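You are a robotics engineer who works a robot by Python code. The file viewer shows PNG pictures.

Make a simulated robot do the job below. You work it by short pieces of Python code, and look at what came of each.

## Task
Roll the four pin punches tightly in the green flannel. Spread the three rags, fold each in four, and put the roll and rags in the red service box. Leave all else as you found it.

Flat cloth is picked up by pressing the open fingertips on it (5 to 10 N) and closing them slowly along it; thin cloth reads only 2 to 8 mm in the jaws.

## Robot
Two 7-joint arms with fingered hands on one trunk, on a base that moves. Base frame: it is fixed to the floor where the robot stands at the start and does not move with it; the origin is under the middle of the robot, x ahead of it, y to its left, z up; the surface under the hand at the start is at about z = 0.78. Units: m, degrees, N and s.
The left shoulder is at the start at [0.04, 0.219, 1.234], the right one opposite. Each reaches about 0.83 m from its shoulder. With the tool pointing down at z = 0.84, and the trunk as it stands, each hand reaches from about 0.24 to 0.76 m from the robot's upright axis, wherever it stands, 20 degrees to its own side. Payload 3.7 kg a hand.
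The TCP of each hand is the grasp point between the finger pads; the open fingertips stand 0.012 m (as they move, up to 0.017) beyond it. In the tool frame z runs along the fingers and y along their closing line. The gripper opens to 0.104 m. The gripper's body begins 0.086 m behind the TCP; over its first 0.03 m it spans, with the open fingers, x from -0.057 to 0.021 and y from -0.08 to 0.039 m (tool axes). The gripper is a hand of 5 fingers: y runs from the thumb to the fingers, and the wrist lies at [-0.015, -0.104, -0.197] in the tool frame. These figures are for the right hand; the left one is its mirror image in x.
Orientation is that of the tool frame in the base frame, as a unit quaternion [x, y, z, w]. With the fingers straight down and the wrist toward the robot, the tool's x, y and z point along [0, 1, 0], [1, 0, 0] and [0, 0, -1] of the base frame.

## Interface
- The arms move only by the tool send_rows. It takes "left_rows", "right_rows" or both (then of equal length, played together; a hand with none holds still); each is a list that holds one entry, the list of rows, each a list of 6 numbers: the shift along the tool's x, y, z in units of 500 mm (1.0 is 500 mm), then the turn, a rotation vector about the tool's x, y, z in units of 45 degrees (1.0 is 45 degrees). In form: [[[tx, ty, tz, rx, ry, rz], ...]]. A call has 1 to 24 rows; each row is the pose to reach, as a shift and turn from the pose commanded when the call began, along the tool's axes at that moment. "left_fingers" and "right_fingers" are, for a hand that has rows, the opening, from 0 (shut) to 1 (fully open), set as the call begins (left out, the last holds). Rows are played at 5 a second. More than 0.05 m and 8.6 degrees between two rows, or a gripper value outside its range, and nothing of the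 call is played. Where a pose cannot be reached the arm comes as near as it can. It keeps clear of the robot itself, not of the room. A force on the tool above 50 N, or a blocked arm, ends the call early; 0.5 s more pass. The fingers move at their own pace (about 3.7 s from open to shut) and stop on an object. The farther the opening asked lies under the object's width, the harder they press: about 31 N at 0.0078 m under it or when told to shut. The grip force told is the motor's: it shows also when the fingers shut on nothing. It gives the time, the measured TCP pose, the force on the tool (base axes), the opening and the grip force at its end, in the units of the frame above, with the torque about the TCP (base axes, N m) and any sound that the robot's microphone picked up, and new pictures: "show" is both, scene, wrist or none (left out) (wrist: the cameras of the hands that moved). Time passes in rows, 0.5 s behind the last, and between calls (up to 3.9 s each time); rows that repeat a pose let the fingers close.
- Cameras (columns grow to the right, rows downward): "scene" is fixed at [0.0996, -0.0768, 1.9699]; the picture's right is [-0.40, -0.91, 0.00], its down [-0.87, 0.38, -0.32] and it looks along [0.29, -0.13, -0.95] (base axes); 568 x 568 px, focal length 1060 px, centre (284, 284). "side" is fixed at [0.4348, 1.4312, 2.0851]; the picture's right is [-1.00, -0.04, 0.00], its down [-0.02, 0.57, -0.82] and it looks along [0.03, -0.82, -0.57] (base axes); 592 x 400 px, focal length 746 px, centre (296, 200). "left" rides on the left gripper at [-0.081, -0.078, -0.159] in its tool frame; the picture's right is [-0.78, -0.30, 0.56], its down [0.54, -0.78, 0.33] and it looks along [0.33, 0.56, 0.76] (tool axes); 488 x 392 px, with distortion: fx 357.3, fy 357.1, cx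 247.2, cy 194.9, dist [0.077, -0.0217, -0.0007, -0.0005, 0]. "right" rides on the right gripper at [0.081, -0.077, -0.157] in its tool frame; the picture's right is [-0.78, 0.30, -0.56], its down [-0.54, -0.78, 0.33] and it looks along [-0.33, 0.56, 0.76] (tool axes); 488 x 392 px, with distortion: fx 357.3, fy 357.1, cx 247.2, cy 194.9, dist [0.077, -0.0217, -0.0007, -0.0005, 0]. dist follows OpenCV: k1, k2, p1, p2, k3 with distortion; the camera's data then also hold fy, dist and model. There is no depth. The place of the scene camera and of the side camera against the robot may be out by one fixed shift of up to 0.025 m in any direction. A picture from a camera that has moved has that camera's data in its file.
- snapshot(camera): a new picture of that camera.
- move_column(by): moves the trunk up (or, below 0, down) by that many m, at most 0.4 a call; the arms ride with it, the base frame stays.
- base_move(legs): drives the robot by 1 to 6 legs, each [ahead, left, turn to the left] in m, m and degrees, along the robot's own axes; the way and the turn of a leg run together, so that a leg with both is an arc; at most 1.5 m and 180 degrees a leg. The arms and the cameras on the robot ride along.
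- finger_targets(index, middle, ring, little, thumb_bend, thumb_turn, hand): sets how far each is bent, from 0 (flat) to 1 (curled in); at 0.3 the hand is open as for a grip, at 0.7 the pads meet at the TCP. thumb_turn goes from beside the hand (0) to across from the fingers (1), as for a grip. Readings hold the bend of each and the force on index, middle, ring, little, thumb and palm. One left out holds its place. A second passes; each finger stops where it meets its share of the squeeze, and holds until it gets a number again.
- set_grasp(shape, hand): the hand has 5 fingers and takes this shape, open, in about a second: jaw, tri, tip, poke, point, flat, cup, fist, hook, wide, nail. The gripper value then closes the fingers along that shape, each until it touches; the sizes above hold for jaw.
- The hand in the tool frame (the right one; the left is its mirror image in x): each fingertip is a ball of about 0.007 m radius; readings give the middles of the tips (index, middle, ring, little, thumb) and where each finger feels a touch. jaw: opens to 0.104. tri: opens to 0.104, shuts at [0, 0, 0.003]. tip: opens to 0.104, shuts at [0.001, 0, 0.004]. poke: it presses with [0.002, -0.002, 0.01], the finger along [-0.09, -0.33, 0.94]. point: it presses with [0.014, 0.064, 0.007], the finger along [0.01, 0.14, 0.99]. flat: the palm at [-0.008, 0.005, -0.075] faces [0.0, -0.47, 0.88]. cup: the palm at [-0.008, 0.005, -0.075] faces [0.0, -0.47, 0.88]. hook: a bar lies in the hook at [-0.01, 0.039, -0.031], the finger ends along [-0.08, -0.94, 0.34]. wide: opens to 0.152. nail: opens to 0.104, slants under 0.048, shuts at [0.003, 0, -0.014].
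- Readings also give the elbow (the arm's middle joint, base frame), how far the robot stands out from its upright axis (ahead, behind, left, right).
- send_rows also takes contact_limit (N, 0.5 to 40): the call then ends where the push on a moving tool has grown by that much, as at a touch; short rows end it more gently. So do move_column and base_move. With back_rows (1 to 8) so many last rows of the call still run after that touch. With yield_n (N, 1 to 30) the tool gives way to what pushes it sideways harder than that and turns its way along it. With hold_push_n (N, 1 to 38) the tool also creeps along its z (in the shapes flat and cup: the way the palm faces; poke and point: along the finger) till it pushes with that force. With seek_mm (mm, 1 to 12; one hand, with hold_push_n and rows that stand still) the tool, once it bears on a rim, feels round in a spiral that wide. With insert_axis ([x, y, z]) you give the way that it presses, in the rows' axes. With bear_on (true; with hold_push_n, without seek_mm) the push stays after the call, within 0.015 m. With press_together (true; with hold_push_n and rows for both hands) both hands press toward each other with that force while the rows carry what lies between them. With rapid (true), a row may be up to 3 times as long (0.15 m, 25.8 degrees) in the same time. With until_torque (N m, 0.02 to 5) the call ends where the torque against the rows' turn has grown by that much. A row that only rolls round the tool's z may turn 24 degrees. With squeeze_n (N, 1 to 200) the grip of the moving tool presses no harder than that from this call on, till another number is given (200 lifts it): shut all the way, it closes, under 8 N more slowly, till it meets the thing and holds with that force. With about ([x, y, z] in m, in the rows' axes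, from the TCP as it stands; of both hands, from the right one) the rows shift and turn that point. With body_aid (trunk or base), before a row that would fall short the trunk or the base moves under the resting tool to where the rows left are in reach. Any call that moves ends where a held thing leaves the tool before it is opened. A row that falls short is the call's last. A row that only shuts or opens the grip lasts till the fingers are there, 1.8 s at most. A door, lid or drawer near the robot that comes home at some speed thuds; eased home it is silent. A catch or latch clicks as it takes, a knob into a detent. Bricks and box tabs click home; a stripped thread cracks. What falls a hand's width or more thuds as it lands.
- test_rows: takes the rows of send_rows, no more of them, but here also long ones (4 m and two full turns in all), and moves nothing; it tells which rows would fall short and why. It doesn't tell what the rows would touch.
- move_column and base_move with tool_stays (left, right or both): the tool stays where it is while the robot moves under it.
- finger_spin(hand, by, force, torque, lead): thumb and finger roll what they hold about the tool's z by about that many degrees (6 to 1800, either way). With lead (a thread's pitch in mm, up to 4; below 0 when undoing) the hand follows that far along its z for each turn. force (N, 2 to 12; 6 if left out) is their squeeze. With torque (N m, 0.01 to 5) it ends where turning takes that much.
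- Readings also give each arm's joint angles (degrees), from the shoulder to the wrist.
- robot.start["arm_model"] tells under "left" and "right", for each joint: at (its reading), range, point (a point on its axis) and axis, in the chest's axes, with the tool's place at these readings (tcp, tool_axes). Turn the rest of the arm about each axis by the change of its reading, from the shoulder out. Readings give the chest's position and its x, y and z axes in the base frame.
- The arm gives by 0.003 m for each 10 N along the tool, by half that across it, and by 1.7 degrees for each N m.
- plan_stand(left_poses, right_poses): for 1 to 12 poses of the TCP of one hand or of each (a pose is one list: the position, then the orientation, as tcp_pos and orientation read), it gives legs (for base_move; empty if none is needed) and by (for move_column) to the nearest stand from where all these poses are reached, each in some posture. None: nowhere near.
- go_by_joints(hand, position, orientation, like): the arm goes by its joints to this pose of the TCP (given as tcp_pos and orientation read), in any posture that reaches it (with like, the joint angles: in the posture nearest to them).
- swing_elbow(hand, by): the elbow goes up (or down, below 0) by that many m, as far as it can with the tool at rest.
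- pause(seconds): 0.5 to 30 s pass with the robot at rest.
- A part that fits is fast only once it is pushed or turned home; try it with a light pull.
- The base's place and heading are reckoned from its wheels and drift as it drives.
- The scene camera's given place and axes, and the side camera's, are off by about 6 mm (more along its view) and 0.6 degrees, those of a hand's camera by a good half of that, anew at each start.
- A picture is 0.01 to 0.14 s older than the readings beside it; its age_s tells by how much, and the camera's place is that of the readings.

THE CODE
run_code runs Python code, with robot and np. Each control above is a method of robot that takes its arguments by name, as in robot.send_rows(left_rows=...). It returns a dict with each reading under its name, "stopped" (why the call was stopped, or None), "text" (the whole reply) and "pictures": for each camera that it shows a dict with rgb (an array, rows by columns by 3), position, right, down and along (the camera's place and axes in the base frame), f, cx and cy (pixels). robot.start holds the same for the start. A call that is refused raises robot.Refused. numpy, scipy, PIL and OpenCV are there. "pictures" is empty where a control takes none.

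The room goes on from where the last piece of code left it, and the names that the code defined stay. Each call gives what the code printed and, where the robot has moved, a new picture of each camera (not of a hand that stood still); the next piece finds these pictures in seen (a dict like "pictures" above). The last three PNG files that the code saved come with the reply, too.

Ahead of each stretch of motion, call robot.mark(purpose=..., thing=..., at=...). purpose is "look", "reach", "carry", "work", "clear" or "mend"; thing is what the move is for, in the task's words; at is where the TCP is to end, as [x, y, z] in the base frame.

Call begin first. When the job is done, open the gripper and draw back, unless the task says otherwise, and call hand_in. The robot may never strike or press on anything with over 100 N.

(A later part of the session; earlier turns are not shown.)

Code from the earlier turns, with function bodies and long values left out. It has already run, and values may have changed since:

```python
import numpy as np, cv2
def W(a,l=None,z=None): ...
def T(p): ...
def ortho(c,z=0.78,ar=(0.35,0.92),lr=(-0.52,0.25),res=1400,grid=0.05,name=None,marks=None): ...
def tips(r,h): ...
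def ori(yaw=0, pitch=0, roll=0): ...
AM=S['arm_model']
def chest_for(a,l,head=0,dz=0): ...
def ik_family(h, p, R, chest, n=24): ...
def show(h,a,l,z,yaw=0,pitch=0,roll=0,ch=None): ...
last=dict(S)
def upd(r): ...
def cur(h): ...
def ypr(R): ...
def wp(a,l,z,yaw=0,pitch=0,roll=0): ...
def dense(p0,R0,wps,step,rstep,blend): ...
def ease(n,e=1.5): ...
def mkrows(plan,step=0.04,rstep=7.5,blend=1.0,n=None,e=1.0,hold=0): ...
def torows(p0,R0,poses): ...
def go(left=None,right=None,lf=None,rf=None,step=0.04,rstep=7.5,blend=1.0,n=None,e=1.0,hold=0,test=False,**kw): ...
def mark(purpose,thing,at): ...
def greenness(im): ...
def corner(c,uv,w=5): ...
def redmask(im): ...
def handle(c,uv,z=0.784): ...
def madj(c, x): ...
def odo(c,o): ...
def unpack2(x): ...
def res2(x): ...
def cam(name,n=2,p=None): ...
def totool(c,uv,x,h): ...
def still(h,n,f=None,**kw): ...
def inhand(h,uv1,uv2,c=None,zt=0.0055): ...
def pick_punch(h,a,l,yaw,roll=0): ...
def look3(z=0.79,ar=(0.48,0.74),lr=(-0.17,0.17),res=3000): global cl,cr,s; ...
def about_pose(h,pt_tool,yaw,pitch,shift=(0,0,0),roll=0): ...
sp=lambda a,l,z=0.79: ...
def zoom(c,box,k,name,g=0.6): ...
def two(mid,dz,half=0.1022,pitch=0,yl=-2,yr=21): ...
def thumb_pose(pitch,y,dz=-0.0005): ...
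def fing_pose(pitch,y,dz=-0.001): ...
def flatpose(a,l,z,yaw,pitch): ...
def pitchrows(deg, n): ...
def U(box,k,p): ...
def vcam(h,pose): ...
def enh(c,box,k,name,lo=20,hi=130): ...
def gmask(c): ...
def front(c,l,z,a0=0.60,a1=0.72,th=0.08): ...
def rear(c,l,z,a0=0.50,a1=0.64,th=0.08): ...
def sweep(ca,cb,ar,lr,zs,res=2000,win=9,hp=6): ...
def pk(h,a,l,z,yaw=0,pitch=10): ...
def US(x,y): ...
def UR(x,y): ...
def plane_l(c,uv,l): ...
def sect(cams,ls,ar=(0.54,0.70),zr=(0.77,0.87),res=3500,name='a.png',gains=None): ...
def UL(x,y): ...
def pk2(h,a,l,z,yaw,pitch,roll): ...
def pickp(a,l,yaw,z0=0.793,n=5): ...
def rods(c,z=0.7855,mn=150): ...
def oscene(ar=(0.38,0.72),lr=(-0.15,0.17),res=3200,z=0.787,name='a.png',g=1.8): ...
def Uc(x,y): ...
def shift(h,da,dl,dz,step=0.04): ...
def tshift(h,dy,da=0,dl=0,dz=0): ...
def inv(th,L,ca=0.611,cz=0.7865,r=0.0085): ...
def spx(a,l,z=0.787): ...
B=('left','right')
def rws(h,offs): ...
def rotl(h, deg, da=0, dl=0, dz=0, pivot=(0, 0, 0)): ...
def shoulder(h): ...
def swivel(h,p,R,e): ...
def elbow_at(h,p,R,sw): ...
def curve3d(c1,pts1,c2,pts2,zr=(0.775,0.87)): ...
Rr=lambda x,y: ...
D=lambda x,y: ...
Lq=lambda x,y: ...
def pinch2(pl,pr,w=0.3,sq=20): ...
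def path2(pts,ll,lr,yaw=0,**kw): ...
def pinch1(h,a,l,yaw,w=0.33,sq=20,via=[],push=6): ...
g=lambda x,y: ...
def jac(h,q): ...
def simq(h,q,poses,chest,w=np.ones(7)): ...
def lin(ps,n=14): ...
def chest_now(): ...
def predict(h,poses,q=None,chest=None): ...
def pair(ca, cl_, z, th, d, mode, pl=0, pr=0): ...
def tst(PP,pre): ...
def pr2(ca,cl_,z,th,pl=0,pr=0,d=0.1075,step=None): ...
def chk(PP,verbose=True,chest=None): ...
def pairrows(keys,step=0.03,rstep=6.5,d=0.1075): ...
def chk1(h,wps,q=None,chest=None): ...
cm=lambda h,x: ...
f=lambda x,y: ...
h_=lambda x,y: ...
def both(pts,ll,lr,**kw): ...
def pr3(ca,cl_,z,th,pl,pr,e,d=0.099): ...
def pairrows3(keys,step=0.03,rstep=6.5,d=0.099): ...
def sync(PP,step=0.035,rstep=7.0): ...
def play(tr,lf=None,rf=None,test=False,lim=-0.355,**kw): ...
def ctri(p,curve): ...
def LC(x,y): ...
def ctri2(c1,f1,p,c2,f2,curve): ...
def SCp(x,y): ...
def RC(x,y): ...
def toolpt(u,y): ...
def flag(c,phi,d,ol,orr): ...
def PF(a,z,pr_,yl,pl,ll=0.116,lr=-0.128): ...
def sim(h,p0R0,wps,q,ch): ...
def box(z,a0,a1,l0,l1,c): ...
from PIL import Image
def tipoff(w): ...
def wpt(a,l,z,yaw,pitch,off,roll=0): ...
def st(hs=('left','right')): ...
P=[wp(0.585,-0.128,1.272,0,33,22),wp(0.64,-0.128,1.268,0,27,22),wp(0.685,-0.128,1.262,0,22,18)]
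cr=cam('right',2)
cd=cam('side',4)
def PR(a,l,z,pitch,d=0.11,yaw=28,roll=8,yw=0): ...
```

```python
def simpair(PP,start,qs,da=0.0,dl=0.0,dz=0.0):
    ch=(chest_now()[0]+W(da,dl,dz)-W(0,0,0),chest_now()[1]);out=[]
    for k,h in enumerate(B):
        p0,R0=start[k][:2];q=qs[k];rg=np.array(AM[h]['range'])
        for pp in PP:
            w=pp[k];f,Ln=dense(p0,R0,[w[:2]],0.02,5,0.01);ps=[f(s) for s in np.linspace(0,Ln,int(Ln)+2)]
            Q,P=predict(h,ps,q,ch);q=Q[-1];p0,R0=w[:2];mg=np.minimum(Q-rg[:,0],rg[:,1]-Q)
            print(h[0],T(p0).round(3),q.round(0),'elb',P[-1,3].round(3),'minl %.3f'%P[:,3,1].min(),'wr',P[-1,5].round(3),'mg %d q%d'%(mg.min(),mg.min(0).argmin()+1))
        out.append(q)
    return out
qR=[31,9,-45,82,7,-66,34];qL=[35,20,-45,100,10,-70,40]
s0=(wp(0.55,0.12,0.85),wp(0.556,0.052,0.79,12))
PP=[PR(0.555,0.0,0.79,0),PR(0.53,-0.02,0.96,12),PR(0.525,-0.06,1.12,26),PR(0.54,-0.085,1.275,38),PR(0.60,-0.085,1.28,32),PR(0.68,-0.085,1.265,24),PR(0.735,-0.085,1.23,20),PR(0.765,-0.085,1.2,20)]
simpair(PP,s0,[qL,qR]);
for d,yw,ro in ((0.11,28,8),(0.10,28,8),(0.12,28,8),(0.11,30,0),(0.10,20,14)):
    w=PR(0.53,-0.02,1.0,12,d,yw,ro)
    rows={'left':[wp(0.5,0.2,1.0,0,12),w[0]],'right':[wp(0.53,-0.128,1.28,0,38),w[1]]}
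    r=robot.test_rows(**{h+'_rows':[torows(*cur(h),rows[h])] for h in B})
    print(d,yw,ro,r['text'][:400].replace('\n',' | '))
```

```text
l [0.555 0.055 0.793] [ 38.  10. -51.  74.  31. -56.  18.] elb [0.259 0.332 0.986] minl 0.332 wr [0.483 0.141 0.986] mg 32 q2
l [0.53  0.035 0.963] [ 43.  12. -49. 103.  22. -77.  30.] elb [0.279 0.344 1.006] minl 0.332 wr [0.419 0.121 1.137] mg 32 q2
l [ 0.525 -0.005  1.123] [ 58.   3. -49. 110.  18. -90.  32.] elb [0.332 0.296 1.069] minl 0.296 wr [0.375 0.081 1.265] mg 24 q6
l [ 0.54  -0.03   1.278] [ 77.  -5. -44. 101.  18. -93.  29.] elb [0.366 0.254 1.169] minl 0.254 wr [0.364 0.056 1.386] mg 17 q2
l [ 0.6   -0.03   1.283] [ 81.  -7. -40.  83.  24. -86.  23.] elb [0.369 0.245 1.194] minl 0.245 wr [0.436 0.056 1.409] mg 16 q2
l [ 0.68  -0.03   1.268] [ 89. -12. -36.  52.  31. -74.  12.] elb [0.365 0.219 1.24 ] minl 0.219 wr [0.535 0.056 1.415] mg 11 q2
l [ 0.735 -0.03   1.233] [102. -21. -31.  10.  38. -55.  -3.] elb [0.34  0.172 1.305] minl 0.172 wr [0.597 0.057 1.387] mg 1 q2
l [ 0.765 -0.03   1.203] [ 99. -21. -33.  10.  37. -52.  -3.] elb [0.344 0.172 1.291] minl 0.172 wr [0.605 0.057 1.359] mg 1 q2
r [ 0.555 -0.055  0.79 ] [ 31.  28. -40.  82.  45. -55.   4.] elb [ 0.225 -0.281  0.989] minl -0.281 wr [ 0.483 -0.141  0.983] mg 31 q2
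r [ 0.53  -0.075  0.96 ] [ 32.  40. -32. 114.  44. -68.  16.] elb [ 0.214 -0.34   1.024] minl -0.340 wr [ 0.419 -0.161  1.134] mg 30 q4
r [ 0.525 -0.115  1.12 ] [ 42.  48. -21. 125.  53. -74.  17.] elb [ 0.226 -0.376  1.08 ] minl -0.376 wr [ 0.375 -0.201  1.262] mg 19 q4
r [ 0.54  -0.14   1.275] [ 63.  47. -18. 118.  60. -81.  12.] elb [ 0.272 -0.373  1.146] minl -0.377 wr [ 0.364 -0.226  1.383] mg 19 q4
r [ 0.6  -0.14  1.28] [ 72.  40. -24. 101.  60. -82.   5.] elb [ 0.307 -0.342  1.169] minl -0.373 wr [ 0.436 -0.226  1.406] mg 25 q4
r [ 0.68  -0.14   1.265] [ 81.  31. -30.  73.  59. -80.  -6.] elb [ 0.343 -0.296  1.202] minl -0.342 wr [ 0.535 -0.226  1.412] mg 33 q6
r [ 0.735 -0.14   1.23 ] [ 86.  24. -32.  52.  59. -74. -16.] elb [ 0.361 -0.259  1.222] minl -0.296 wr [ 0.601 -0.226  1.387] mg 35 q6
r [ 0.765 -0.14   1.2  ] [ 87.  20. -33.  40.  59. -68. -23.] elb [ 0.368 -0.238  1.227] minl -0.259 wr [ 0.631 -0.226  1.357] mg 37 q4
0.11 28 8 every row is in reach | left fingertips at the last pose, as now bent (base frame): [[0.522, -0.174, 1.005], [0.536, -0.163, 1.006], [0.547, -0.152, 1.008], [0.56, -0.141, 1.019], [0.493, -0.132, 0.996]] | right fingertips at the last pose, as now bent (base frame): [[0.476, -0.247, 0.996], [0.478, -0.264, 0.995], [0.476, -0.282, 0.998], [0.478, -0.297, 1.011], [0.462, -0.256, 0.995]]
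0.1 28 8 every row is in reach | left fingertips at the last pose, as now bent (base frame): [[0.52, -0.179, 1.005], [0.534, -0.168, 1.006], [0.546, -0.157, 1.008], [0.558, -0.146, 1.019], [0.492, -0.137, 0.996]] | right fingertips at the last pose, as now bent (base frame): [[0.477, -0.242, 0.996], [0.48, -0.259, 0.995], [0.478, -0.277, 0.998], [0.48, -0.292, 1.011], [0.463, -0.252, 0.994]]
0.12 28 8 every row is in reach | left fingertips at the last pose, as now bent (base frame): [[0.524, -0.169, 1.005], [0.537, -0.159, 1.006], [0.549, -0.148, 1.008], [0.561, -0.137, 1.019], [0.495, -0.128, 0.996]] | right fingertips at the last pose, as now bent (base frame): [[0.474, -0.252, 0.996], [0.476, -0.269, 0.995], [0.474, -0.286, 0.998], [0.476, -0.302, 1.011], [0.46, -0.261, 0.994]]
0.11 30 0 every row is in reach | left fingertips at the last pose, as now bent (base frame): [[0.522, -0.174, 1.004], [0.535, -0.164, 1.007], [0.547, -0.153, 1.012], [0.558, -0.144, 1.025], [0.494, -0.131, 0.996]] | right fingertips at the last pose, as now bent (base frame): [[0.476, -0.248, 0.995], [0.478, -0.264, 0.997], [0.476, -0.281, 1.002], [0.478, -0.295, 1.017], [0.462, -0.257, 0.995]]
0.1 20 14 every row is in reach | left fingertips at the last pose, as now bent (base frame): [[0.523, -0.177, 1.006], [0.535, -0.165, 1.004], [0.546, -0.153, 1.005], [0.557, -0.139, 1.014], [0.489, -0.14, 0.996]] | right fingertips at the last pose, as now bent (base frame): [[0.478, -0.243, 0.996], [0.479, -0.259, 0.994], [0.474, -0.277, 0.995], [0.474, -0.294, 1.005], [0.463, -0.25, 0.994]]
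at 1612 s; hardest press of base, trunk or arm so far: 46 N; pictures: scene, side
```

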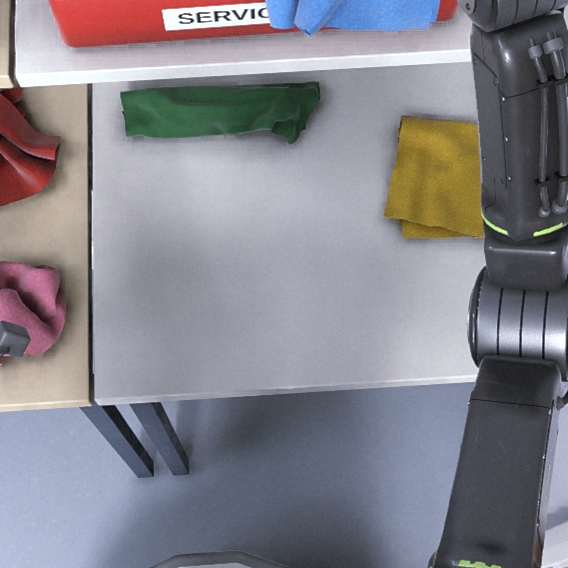

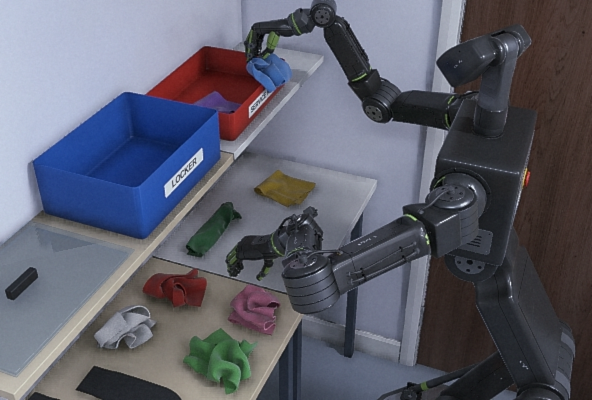

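```python
for d,yw,ro in ((0.06,0,0),(0.08,28,8),(0.09,28,8),(0.10,0,0),(0.06,10,30),(0.07,20,20)):
    w=PR(0.53,-0.02,1.0,12,d,yw,ro)
    rows={'left':[wp(0.5,0.2,1.0,0,12),w[0]],'right':[wp(0.53,-0.128,1.28,0,38),w[1]]}
    r=robot.test_rows(**{h+'_rows':[torows(*cur(h),rows[h])] for h in B})
    print(d,yw,ro,r['text'].split('left fingertips')[0][:400].replace('\n',' | '))
qR=[20,9,-25,82,7,-66,20]
PP=[PR(0.555,0.0,0.79,0,0.11,22,10),PR(0.53,-0.02,0.96,12,0.11,22,10),PR(0.525,-0.05,1.12,26,0.11,22,10),PR(0.54,-0.075,1.275,36,0.11,22,10),PR(0.60,-0.085,1.28,32,0.11,22,10)]
qs=simpair(PP,s0,[qL,qR]);
d_=W(0.065,0,0)-W(0,0,0)
s1=[(p[0]+d_,p[1]) for p in PP[-1]]
simpair([PR(0.68,-0.085,1.265,24,0.11,22,10),PR(0.735,-0.085,1.23,20,0.11,22,10),PR(0.765,-0.085,1.2,18,0.11,22,10)],s1,qs,0.065);
```

```text
0.06 0 0 every row is in reach | 
0.08 28 8 every row is in reach | 
0.09 28 8 every row is in reach | 
0.1 0 0 every row is in reach | 
0.06 10 30 every row is in reach | 
0.07 20 20 every row is in reach | 
l [0.555 0.055 0.793] [ 36.   9. -50.  75.  27. -56.  25.] elb [0.253 0.33  0.98 ] minl 0.330 wr [0.477 0.14  0.985] mg 32 q2
l [0.53  0.035 0.963] [ 41.  11. -48. 104.  19. -78.  35.] elb [0.272 0.338 0.998] minl 0.330 wr [0.413 0.12  1.134] mg 32 q2
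l [0.525 0.005 1.123] [ 56.   3. -47. 112.  14. -92.  37.] elb [0.326 0.298 1.059] minl 0.298 wr [0.37  0.09  1.261] mg 23 q6
l [ 0.54  -0.02   1.278] [ 75.  -5. -42. 102.  16. -96.  33.] elb [0.365 0.253 1.161] minl 0.253 wr [0.364 0.065 1.387] mg 17 q2
l [ 0.6   -0.03   1.283] [ 80.  -8. -39.  85.  20. -87.  28.] elb [0.367 0.24  1.186] minl 0.240 wr [0.432 0.055 1.404] mg 15 q2
r [ 0.555 -0.055  0.79 ] [ 23.  17. -22.  84.  34. -62.  -0.] elb [ 0.2   -0.232  0.953] minl -0.232 wr [ 0.476 -0.14   0.982] mg 23 q2
r [ 0.53  -0.075  0.96 ] [ 23.  25. -16. 115.  35. -78.   9.] elb [ 0.197 -0.274  0.969] minl -0.274 wr [ 0.413 -0.16   1.131] mg 29 q4
r [ 0.525 -0.105  1.12 ] [ 36.  30.  -8. 126.  42. -89.  12.] elb [ 0.245 -0.299  1.016] minl -0.299 wr [ 0.37  -0.19   1.258] mg 17 q4
r [ 0.54  -0.13   1.275] [ 60.  31.  -6. 119.  49. -96.  11.] elb [ 0.313 -0.303  1.109] minl -0.303 wr [ 0.364 -0.215  1.384] mg 17 q4
r [ 0.6  -0.14  1.28] [ 66.  28. -10. 102.  48. -92.   4.] elb [ 0.331 -0.291  1.134] minl -0.303 wr [ 0.432 -0.225  1.401] mg 18 q6
l [ 0.68  -0.03   1.268] [ 82. -10. -36.  75.  24. -88.  27.] elb [0.432 0.231 1.198] minl 0.231 wr [0.53  0.055 1.411] mg 13 q2
l [ 0.735 -0.03   1.233] [ 84. -12. -35.  58.  27. -77.  21.] elb [0.43  0.221 1.209] minl 0.221 wr [0.596 0.055 1.386] mg 11 q2
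l [ 0.765 -0.03   1.203] [ 85. -14. -35.  46.  28. -70.  17.] elb [0.428 0.21  1.217] minl 0.210 wr [0.631 0.055 1.361] mg 9 q2
r [ 0.68  -0.14   1.265] [ 70.  27. -13.  93.  49. -95.   4.] elb [ 0.405 -0.283  1.149] minl -0.291 wr [ 0.53  -0.225  1.408] mg 19 q6
r [ 0.735 -0.14   1.23 ] [ 72.  24. -16.  78.  47. -89.  -3.] elb [ 0.414 -0.266  1.156] minl -0.283 wr [ 0.596 -0.225  1.383] mg 19 q6
r [ 0.765 -0.14   1.2  ] [ 73.  22. -17.  69.  46. -84.  -7.] elb [ 0.419 -0.255  1.158] minl -0.266 wr [ 0.631 -0.225  1.358] mg 26 q6
at 1612 s; hardest press of base, trunk or arm so far: 46 N; pictures: scene, side
```

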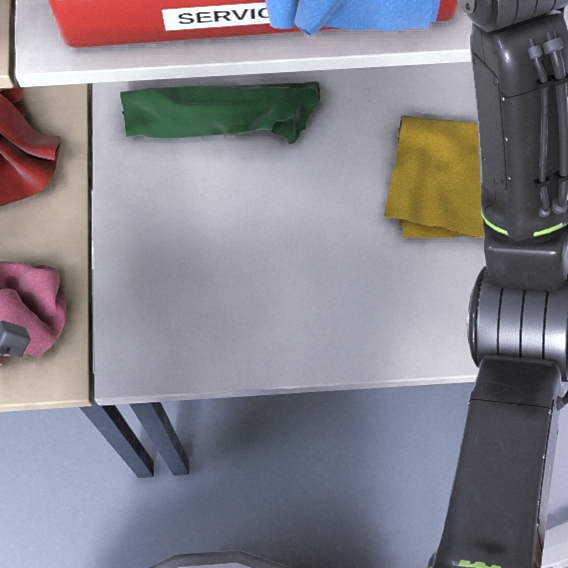

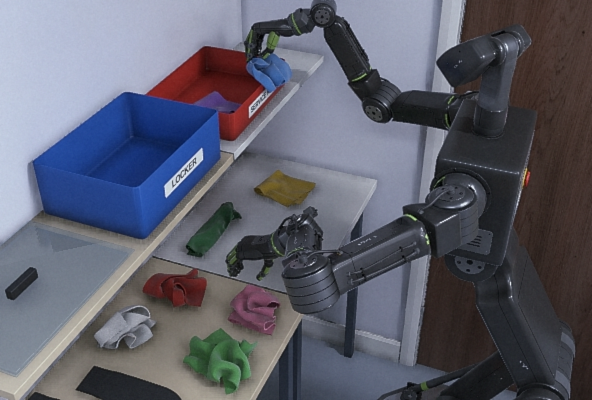

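```python
mark('mend','blue rag: back to the bench for a two-hand hold',[0.52,0.0,0.803])
P=[wp(0.665,-0.125,1.30,0,25,12),wp(0.57,-0.115,1.315,0,40,4),wp(0.525,-0.09,1.24,0,39,0),wp(0.485,-0.05,1.08,0,25)]
P2=[wp(0.41,-0.02,0.95,0,12),wp(0.425,-0.01,0.90,0,11),wp(0.475,-0.005,0.845,0,9),wp(0.525,0.0,0.803,0,6)]
chk1('right',P+P2)
go(right=P,step=0.035);st('right')
go(right=P2,step=0.028);st('right')
cs=cam('scene',3);cr=cam('right',3)
Image.fromarray(cr['rgb']).resize((976,784),Image.LANCZOS).save('b.png')
oscene((0.38,0.64),(-0.14,0.16),3000,0.787,'a.png',1.6)
```

```text
right [ 0.665 -0.125  1.3  ] [ 76.  20. -16.  86.  31. -92.  22.] elbow [ 0.36  -0.247  1.173] min l -0.247 wrist [ 0.49  -0.181  1.428] mg 23.0
right [ 0.57  -0.115  1.315] [ 68.  25. -18. 119.  23. -99.  30.] elbow [ 0.34  -0.272  1.135] min l -0.272 wrist [ 0.364 -0.144  1.398] mg 16.0
right [ 0.525 -0.09   1.24 ] [  57.   26.  -25.  133.   13. -105.   37.] elbow [ 0.319 -0.273  1.087] min l -0.273 wrist [ 0.32  -0.105  1.328] mg 10.0
right [ 0.485 -0.05   1.08 ] [  38.   25.  -37.  138.    3. -105.   45.] elbow [ 0.259 -0.267  1.007] min l -0.273 wrist [ 0.307 -0.065  1.215] mg 6.0
right [ 0.41 -0.02  0.95] [  22.   25.  -49.  138.   -6. -103.   52.] elbow [ 0.186 -0.266  0.959] min l -0.267 wrist [ 0.267 -0.035  1.121] mg 5.0
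right [ 0.425 -0.01   0.9  ] [ 19.  25. -51. 130.  -9. -93.  55.] elbow [ 0.171 -0.267  0.954] min l -0.268 wrist [ 0.285 -0.025  1.074] mg 6.0
right [ 0.475 -0.005  0.845] [ 21.  23. -50. 114.  -6. -81.  56.] elbow [ 0.183 -0.257  0.954] min l -0.267 wrist [ 0.341 -0.02   1.023] mg 14.0
right [0.525 0.    0.803] [ 26.  19. -50.  97.  -2. -72.  54.] elbow [ 0.208 -0.235  0.959] min l -0.257 wrist [ 0.4   -0.015  0.988] mg 30.0
right tcp [ 0.4853 -0.0494  1.0799] ypr [ 0.  25.1  0.1] F [-0.   0.3  0.7] w 0.0 gf 22.0 ff [0.0, 0.0, 0.0, 0.0, 0.0, 0.1] elbow [ 0.258 -0.266  1.006] q [38.2, 24.4, -37.0, 138.0, 2.8, -104.9, 44.4]
   t 1615.5 stopped None
right tcp [ 0.5254 -0.0008  0.8032] ypr [ 0.   5.9 -0.2] F [-0.   0.4  1. ] w 0.0 gf 22.4 ff [0.0, 0.0, 0.1, 0.0, 0.0, 0.0] elbow [ 0.208 -0.237  0.958] q [25.8, 19.1, -49.8, 97.4, -1.9, -72.5, 53.6]
   t 1618.9 stopped None
at 1619 s; hardest press of base, trunk or arm so far: 46 N; pictures: scene, right, side, b.png, a.png
```

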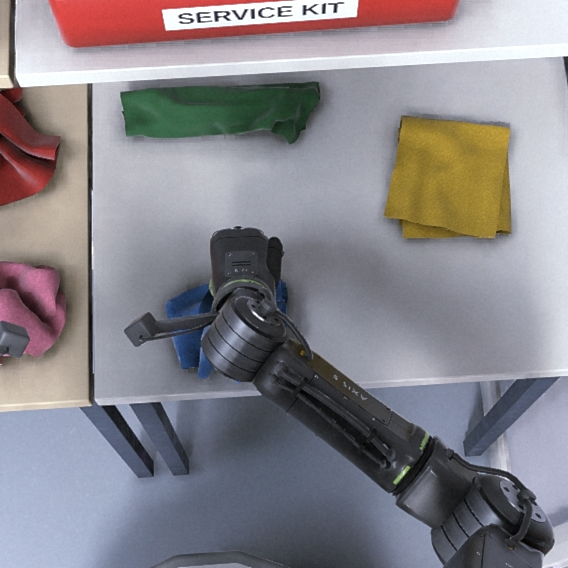

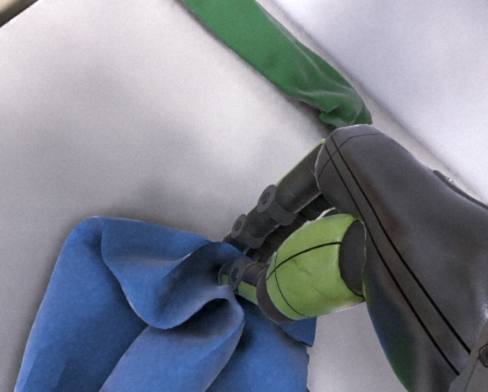

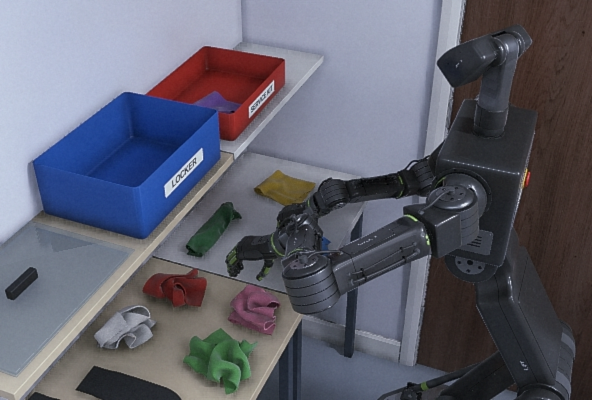

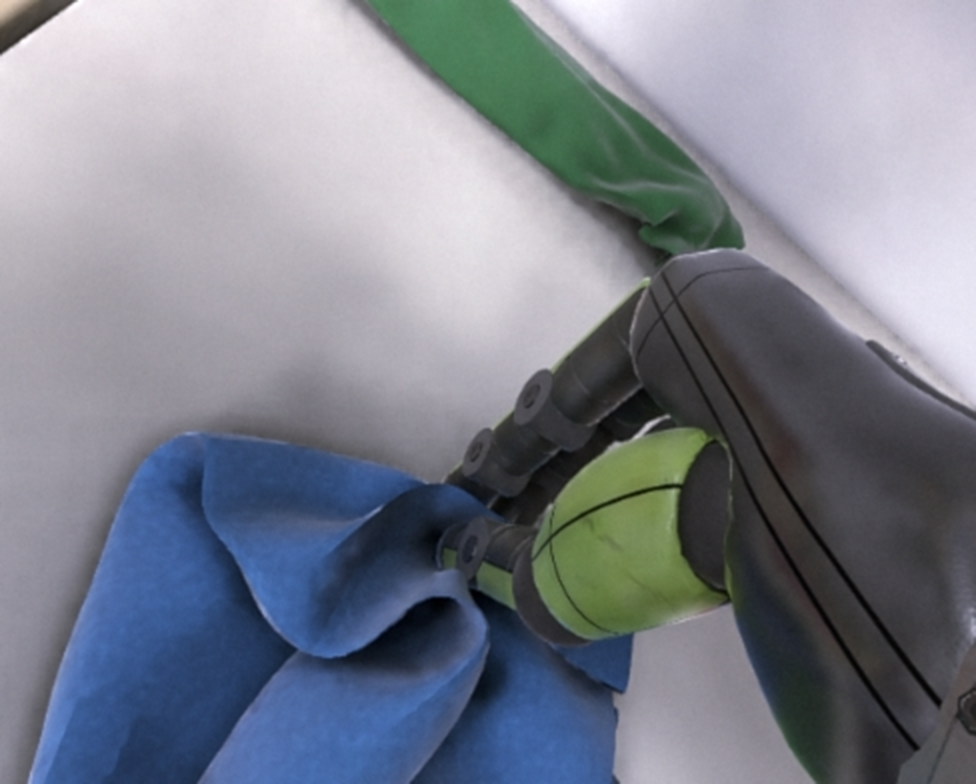

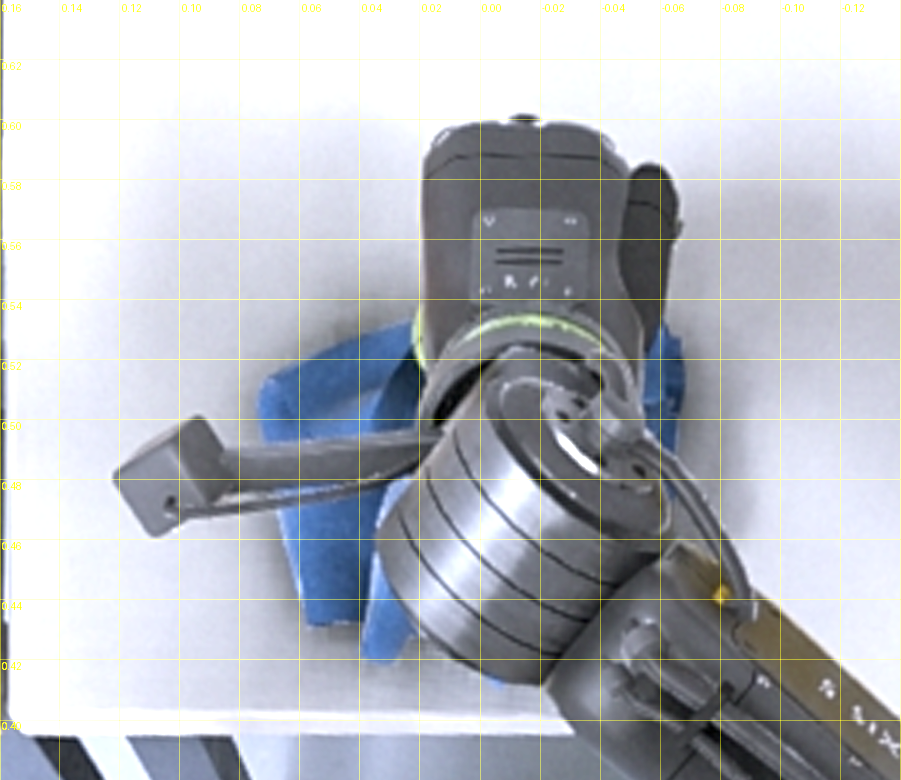

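```python
go(right=[wp(0.535,0.0,0.802,0,6)],rf=0.4,n=6)
go(right=[wp(0.546,-0.005,0.845,0,6),wp(0.53,-0.10,0.875,0,4)],step=0.03);st('right')
upd(robot.swing_elbow(hand='right',by=-0.045));st('right')
P=[wp(0.53,-0.20,0.88,0,4)]
go(right=P,step=0.035,test='q');go(right=P,step=0.035);st('right')
cs=cam('scene',4);cr=cam('right',2)
oscene((0.38,0.60),(-0.12,0.12),4000,0.787,'a.png',1.6)
```

```text
right tcp [ 0.5307 -0.0993  0.8736] ypr [-0.2  4.3  0.4] F [-0.1  0.4  0.6] w 0.0424 gf 0.2 ff [0.0, 0.0, 0.0, 0.0, 0.0, 0.0] elbow [ 0.203 -0.313  0.994] q [27.5, 33.8, -39.7, 109.4, 15.3, -77.0, 45.9]
   t 1623.2 stopped None
right tcp [ 0.5305 -0.0995  0.8745] ypr [-0.2  4.3  0.4] F [-0.1  0.4  0.5] w 0.0424 gf 0.0 ff [0.1, 0.1, 0.1, 0.1, 0.0, 0.1] elbow [ 0.181 -0.264  0.955] q [19.8, 23.1, -25.8, 109.6, 9.4, -80.1, 32.3]
   t 1624.1 stopped None
right n 4 elbow l min -0.324 max -0.273 zmin 0.959 zmax 0.980 amax 0.177 wrist l min -0.215 q end [ 16.  35. -16. 108.  23. -73.  25.] margin [ 82.  48. 123.  35. 141.  36. 141.]
right tcp [ 0.5296 -0.2003  0.8795] ypr [ 0.2  3.8 -0.1] F [-0.   0.3  0.7] w 0.0424 gf 0.0 ff [0.0, 0.1, 0.0, 0.0, 0.1, 0.0] elbow [ 0.155 -0.326  0.979] q [15.6, 35.0, -15.5, 109.1, 23.1, -74.1, 24.9]
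   t 1625.5 stopped None
at 1625 s; hardest press of base, trunk or arm so far: 46 N; pictures: scene, right, side, a.png
```

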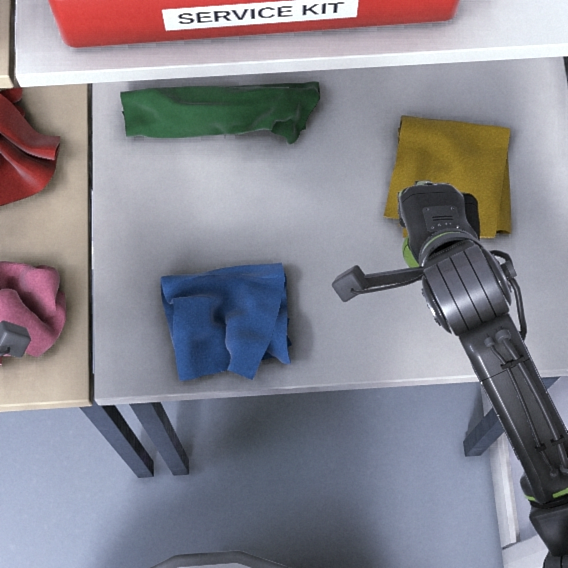

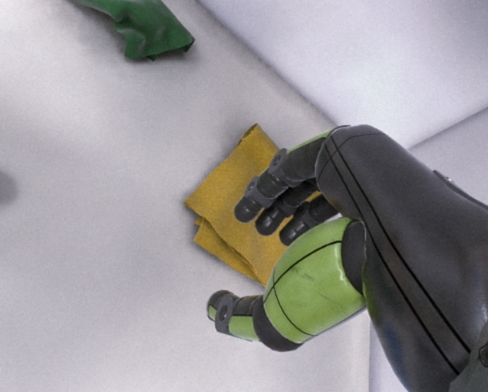

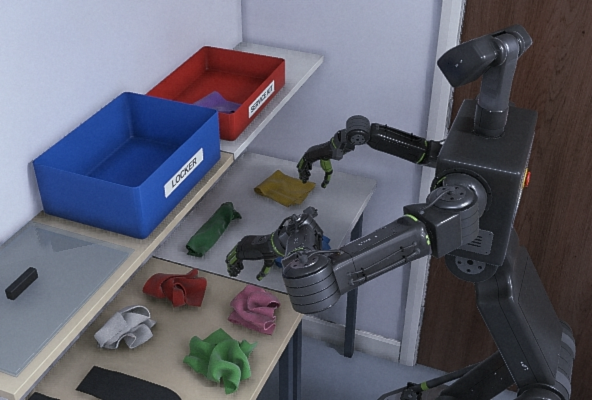

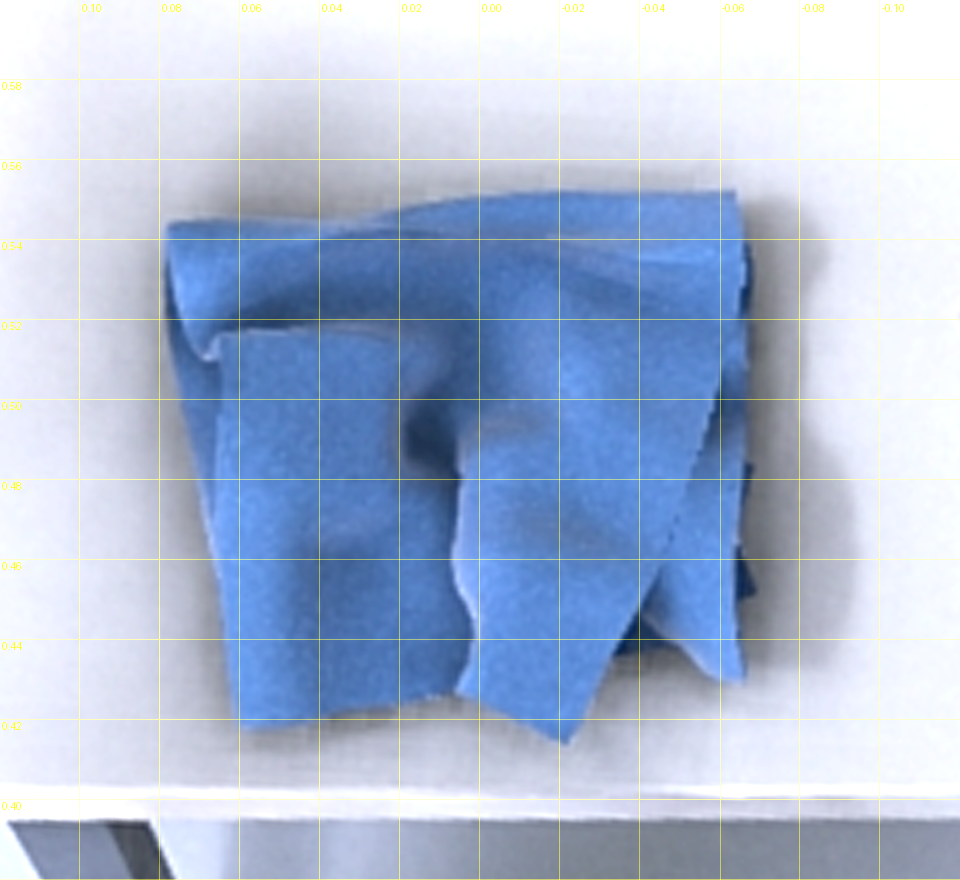

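```python
YW,RO=25,7
def PQ(a,l,z,p,d=0.108,yw=0): return PR(a,l,z,p,d,YW,RO,yw)
PP=[PQ(0.534,0.005,0.84,0),PQ(0.534,0.005,0.792,0),PQ(0.52,-0.01,0.96,12),PQ(0.525,-0.045,1.12,26),PQ(0.54,-0.075,1.28,36),PQ(0.60,-0.085,1.285,32)]
qs=simpair(PP,[cur('left'),cur('right')],[last['left_joint angles'],last['right_joint angles']])
s1=[(p[0]+d_,p[1]) for p in PP[-1]]
simpair([PQ(0.68,-0.085,1.27,24),PQ(0.735,-0.085,1.23,20),PQ(0.765,-0.085,1.2,18)],s1,qs,0.065);
```

```text
l [0.534 0.059 0.843] [  78.   20. -109.   87.   45.  -40.   70.] elb [0.35  0.385 1.156] minl 0.385 wr [0.456 0.138 1.037] mg 23 q4
l [0.534 0.059 0.795] [  72.   17. -110.   81.   40.  -36.   71.] elb [0.345 0.373 1.126] minl 0.373 wr [0.456 0.138 0.989] mg 36 q3
l [0.52  0.044 0.963] [  87.   23. -103.  107.   35.  -56.   78.] elb [0.351 0.404 1.204] minl 0.373 wr [0.403 0.123 1.136] mg 36 q3
l [0.525 0.009 1.123] [101.  19. -95. 112.  39. -68.  78.] elb [0.354 0.381 1.285] minl 0.381 wr [0.37  0.088 1.263] mg 32 q4
l [ 0.54  -0.021  1.283] [115.  13. -86. 101.  50. -70.  68.] elb [0.336 0.349 1.362] minl 0.349 wr [0.363 0.058 1.394] mg 32 q4
l [ 0.6   -0.031  1.288] [114.   8. -86.  83.  56. -63.  57.] elb [0.344 0.323 1.354] minl 0.323 wr [0.431 0.048 1.411] mg 31 q2
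r [ 0.534 -0.049  0.84 ] [ 25.  24. -29.  96.  36. -69.   8.] elb [ 0.205 -0.266  0.969] minl -0.324 wr [ 0.456 -0.128  1.034] mg 35 q4
r [ 0.534 -0.049  0.792] [ 23.  23. -30.  89.  35. -61.   5.] elb [ 0.194 -0.259  0.96 ] minl -0.266 wr [ 0.456 -0.128  0.986] mg 45 q2
r [ 0.52  -0.064  0.96 ] [ 26.  30. -23. 117.  35. -76.  14.] elb [ 0.202 -0.297  0.985] minl -0.297 wr [ 0.403 -0.143  1.133] mg 27 q4
r [ 0.525 -0.099  1.12 ] [ 39.  35. -15. 126.  43. -85.  14.] elb [ 0.246 -0.322  1.036] minl -0.322 wr [ 0.37  -0.178  1.26 ] mg 17 q4
r [ 0.54  -0.129  1.28 ] [ 63.  35. -12. 118.  51. -93.  11.] elb [ 0.307 -0.324  1.127] minl -0.325 wr [ 0.363 -0.208  1.391] mg 17 q4
r [ 0.6   -0.139  1.285] [ 69.  32. -16. 102.  51. -89.   4.] elb [ 0.325 -0.308  1.149] minl -0.324 wr [ 0.431 -0.218  1.408] mg 22 q6
l [ 0.68  -0.031  1.273] [112.   6. -85.  73.  65. -62.  48.] elb [0.413 0.308 1.347] minl 0.308 wr [0.53  0.048 1.418] mg 28 q2
l [ 0.735 -0.031  1.233] [107.  -0. -85.  56.  70. -57.  36.] elb [0.423 0.276 1.318] minl 0.276 wr [0.595 0.048 1.389] mg 22 q2
l [ 0.765 -0.031  1.203] [103.  -5. -85.  43.  73. -54.  27.] elb [0.426 0.249 1.299] minl 0.249 wr [0.631 0.048 1.363] mg 18 q2
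r [ 0.68  -0.139  1.27 ] [ 73.  30. -18.  93.  52. -93.   3.] elb [ 0.4   -0.297  1.164] minl -0.308 wr [ 0.53  -0.218  1.415] mg 22 q6
r [ 0.735 -0.139  1.23 ] [ 74.  27. -21.  78.  50. -86.  -4.] elb [ 0.41  -0.278  1.166] minl -0.297 wr [ 0.595 -0.218  1.385] mg 22 q6
r [ 0.765 -0.139  1.2  ] [ 74.  24. -23.  69.  49. -82.  -8.] elb [ 0.416 -0.265  1.166] minl -0.278 wr [ 0.631 -0.218  1.36 ] mg 28 q6
at 1625 s; hardest press of base, trunk or arm so far: 46 N; pictures: none, as the robot has not moved
```

```python
mark('reach','blue rag, both ends of its fold',[0.534,-0.049,0.792])
upd(robot.swing_elbow(hand='left',by=-0.13))
upd(robot.swing_elbow(hand='right',by=-0.02));st()
A=[(wp(0.525,0.13,0.875,-18,4,-4),wp(0.532,-0.11,0.865,18,2,4)),PQ(0.534,0.005,0.828,0)]
tr=sync(A,0.03,6);play(tr,test='q');play(tr,lf=0.25,rf=0.25);st()
cs=cam('scene',2);cr=cam('right',3);cl=cam('left',3)
Image.fromarray(np.hstack([cl['rgb'],cr['rgb']])).resize((1464,588),Image.LANCZOS).save('b.png')
tp=list(T(tips(last,'right').T).T)+list(T(tips(last,'left').T).T)
ortho(cr,0.79,(0.44,0.60),(-0.10,0.11),4000,0.02,'a.png',marks=tp);
ortho(cl,0.79,(0.44,0.60),(-0.10,0.11),4000,0.02,'c.png',marks=tp);
```

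```text
left tcp [0.5089 0.2693 0.9204] ypr [-0.1 12.3  0.1] F [ 0.2 -0.   0.4] w 0.0374 gf 0.0 ff [0.0, 0.0, 0.0, 0.0, 0.1, 0.0] elbow [0.193 0.52  1.057] q [36.7, 49.0, -53.7, 120.9, 15.9, -72.4, 60.7]
right tcp [ 0.5304 -0.2011  0.8793] ypr [ 0.2  3.8 -0.1] F [-0.2  0.5  0.5] w 0.0424 gf 0.0 ff [0.0, 0.0, 0.0, 0.1, 0.0, 0.0] elbow [ 0.152 -0.299  0.962] q [14.1, 29.1, -9.9, 108.7, 20.5, -76.3, 18.5]
   t 1628.1 stopped None
left n 9 elbow l min 0.375 max 0.513 zmin 1.021 zmax 1.052 amax 0.282 wrist l min 0.138 q end [ 47.  18. -66.  86.  33. -59.  38.] margin [104.  41.  81.  25. 131.  43. 113.]
right n 9 elbow l min -0.296 max -0.244 zmin 0.955 zmax 0.962 amax 0.194 wrist l min -0.212 q end [ 22.  19. -23.  94.  33. -69.   3.] margin [ 81.  42. 124.  36. 131.  39. 155.]
left tcp [0.5348 0.0585 0.8313] ypr [-24.4  -0.2  -7.1] F [-0.1  0.1  0.9] w 0.0257 gf 0.0 ff [0.1, 0.0, 0.0, 0.1, 0.1, 0.0] elbow [0.281 0.374 1.02 ] q [46.1, 18.1, -65.1, 86.6, 32.3, -59.6, 38.3]
right tcp [ 0.5329 -0.0483  0.8282] ypr [24.8  0.1  7. ] F [-0.2  0.5  0.5] w 0.0273 gf 0.1 ff [0.1, 0.1, 0.0, 0.0, 0.0, 0.0] elbow [ 0.192 -0.246  0.954] q [21.7, 19.5, -23.7, 95.5, 31.8, -69.8, 3.6]
   t 1630.5 stopped None
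at 1631 s; hardest press of base, trunk or arm so far: 46 N; pictures: scene, right, left, side, b.png, a.png, c.png
```

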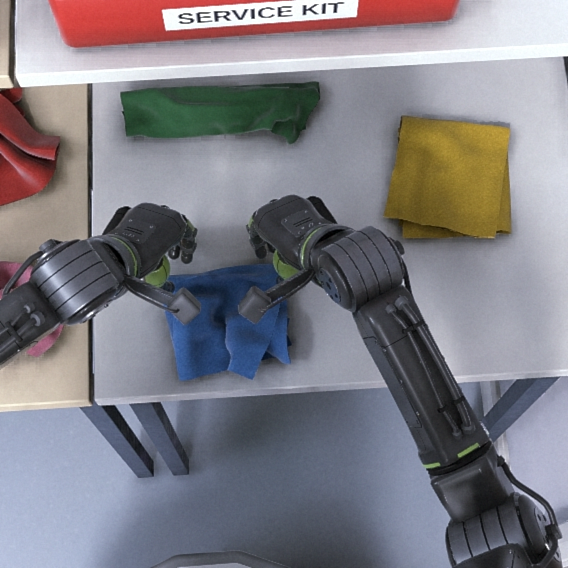

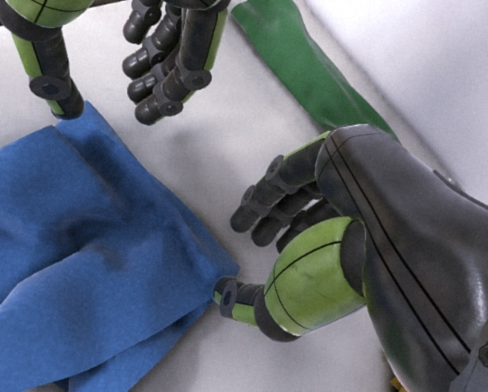

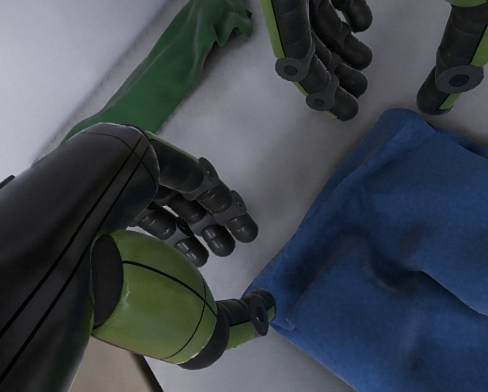

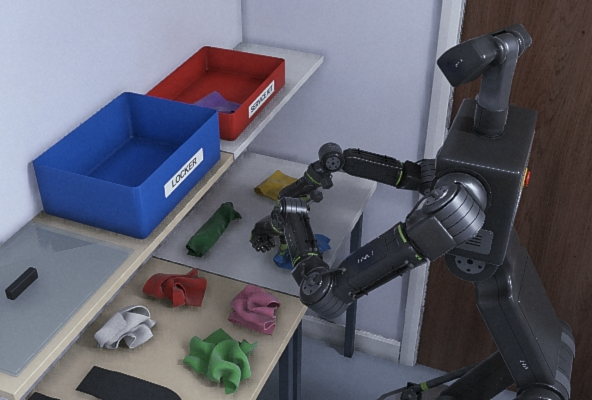

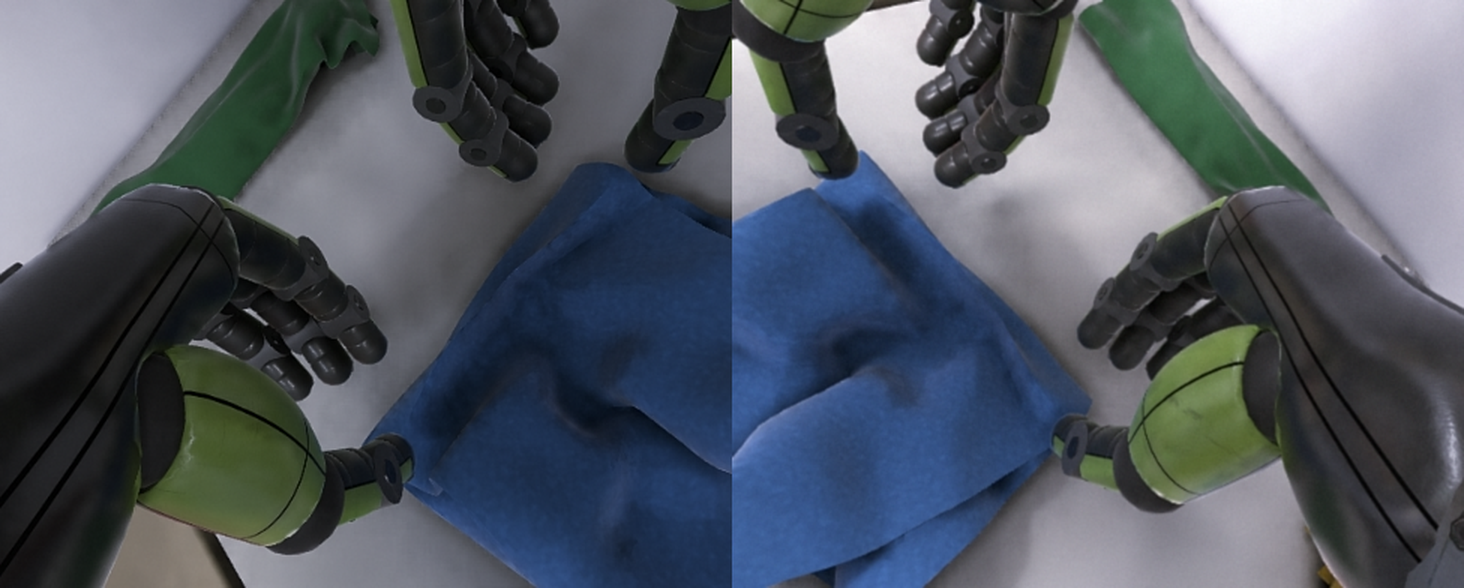

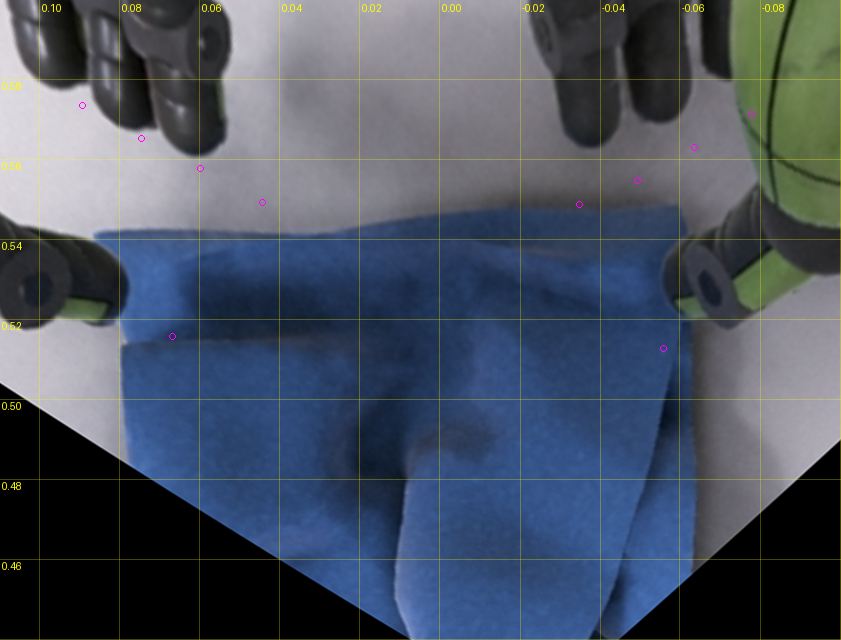

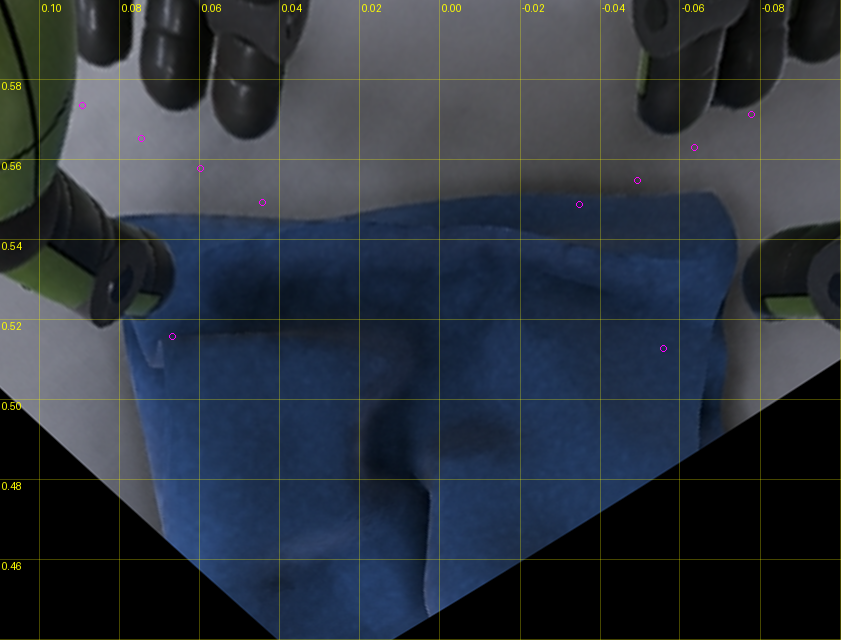

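```python
PL=wp(0.5405,0.055,0.797,-YW,0,-RO);PRt=wp(0.5415,-0.043,0.794,YW,0,RO)
play(sync([(PL,PRt)],0.012,6));st()
still(B,6,None,hold_push_n=5);st()
still(B,9,0.0,hold_push_n=5,squeeze_n=21);st()
cs=cam('scene',2);cr=cam('right',2);cl=cam('left',2)
Image.fromarray(np.hstack([cl['rgb'],cr['rgb']])).resize((1464,588),Image.LANCZOS).save('b.png')
```

```text
left tcp [0.5405 0.0555 0.7966] ypr [-25.6   0.   -6.9] F [-0.1 -0.   1.6] w 0.0257 gf 0.1 ff [0.0, 0.0, 0.0, 0.1, 0.0, 0.0] elbow [0.276 0.363 1.012] q [44.4, 16.1, -66.0, 80.0, 31.5, -53.8, 35.5]
right tcp [ 0.5422 -0.0433  0.7938] ypr [25.3 -0.1  7.1] F [0.2 0.4 1.1] w 0.0273 gf 0.0 ff [0.1, 0.0, 0.0, 0.0, 0.0, 0.1] elbow [ 0.194 -0.236  0.952] q [21.9, 17.7, -25.0, 88.1, 31.7, -63.9, 0.5]
   t 1631.8 stopped None
left tcp [0.5408 0.0544 0.7962] ypr [-25.6   0.   -6.9] F [-0.2  0.9  6.8] w 0.026 gf 0.0 ff [0.1, 0.0, 0.0, 0.0, 0.0, 0.1] elbow [0.277 0.361 1.012] q [44.4, 15.8, -66.0, 79.4, 31.7, -53.5, 35.2]
right tcp [ 0.5421 -0.0427  0.7927] ypr [25.3 -0.1  7.1] F [-0.4 -0.3  5.9] w 0.0244 gf 0.0 ff [0.1, 0.0, 0.0, 0.1, 0.0, 0.0] elbow [ 0.195 -0.235  0.952] q [22.1, 17.6, -25.0, 87.6, 31.7, -63.7, 0.3]
   t 1633.6 stopped None
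left tcp [0.5405 0.0543 0.7966] ypr [-25.6   0.1  -7. ] F [-0.4 -0.4  4.9] w 0.0 gf 21.5 ff [0.0, 0.0, 0.1, 0.1, 0.0, 0.0] elbow [0.276 0.361 1.011] q [44.3, 15.9, -66.0, 79.6, 31.5, -53.5, 35.3]
right tcp [ 0.5418 -0.0419  0.7925] ypr [25.4  0.2  7.1] F [-0.7  1.8  5.1] w 0.0 gf 21.2 ff [0.1, 0.0, 0.0, 0.0, 0.0, 0.1] elbow [ 0.194 -0.235  0.951] q [21.9, 17.6, -25.0, 87.8, 31.8, -63.6, 0.3]
   t 1637.2 stopped None
at 1637 s; hardest press of base, trunk or arm so far: 46 N; pictures: scene, right, left, side, b.png
```

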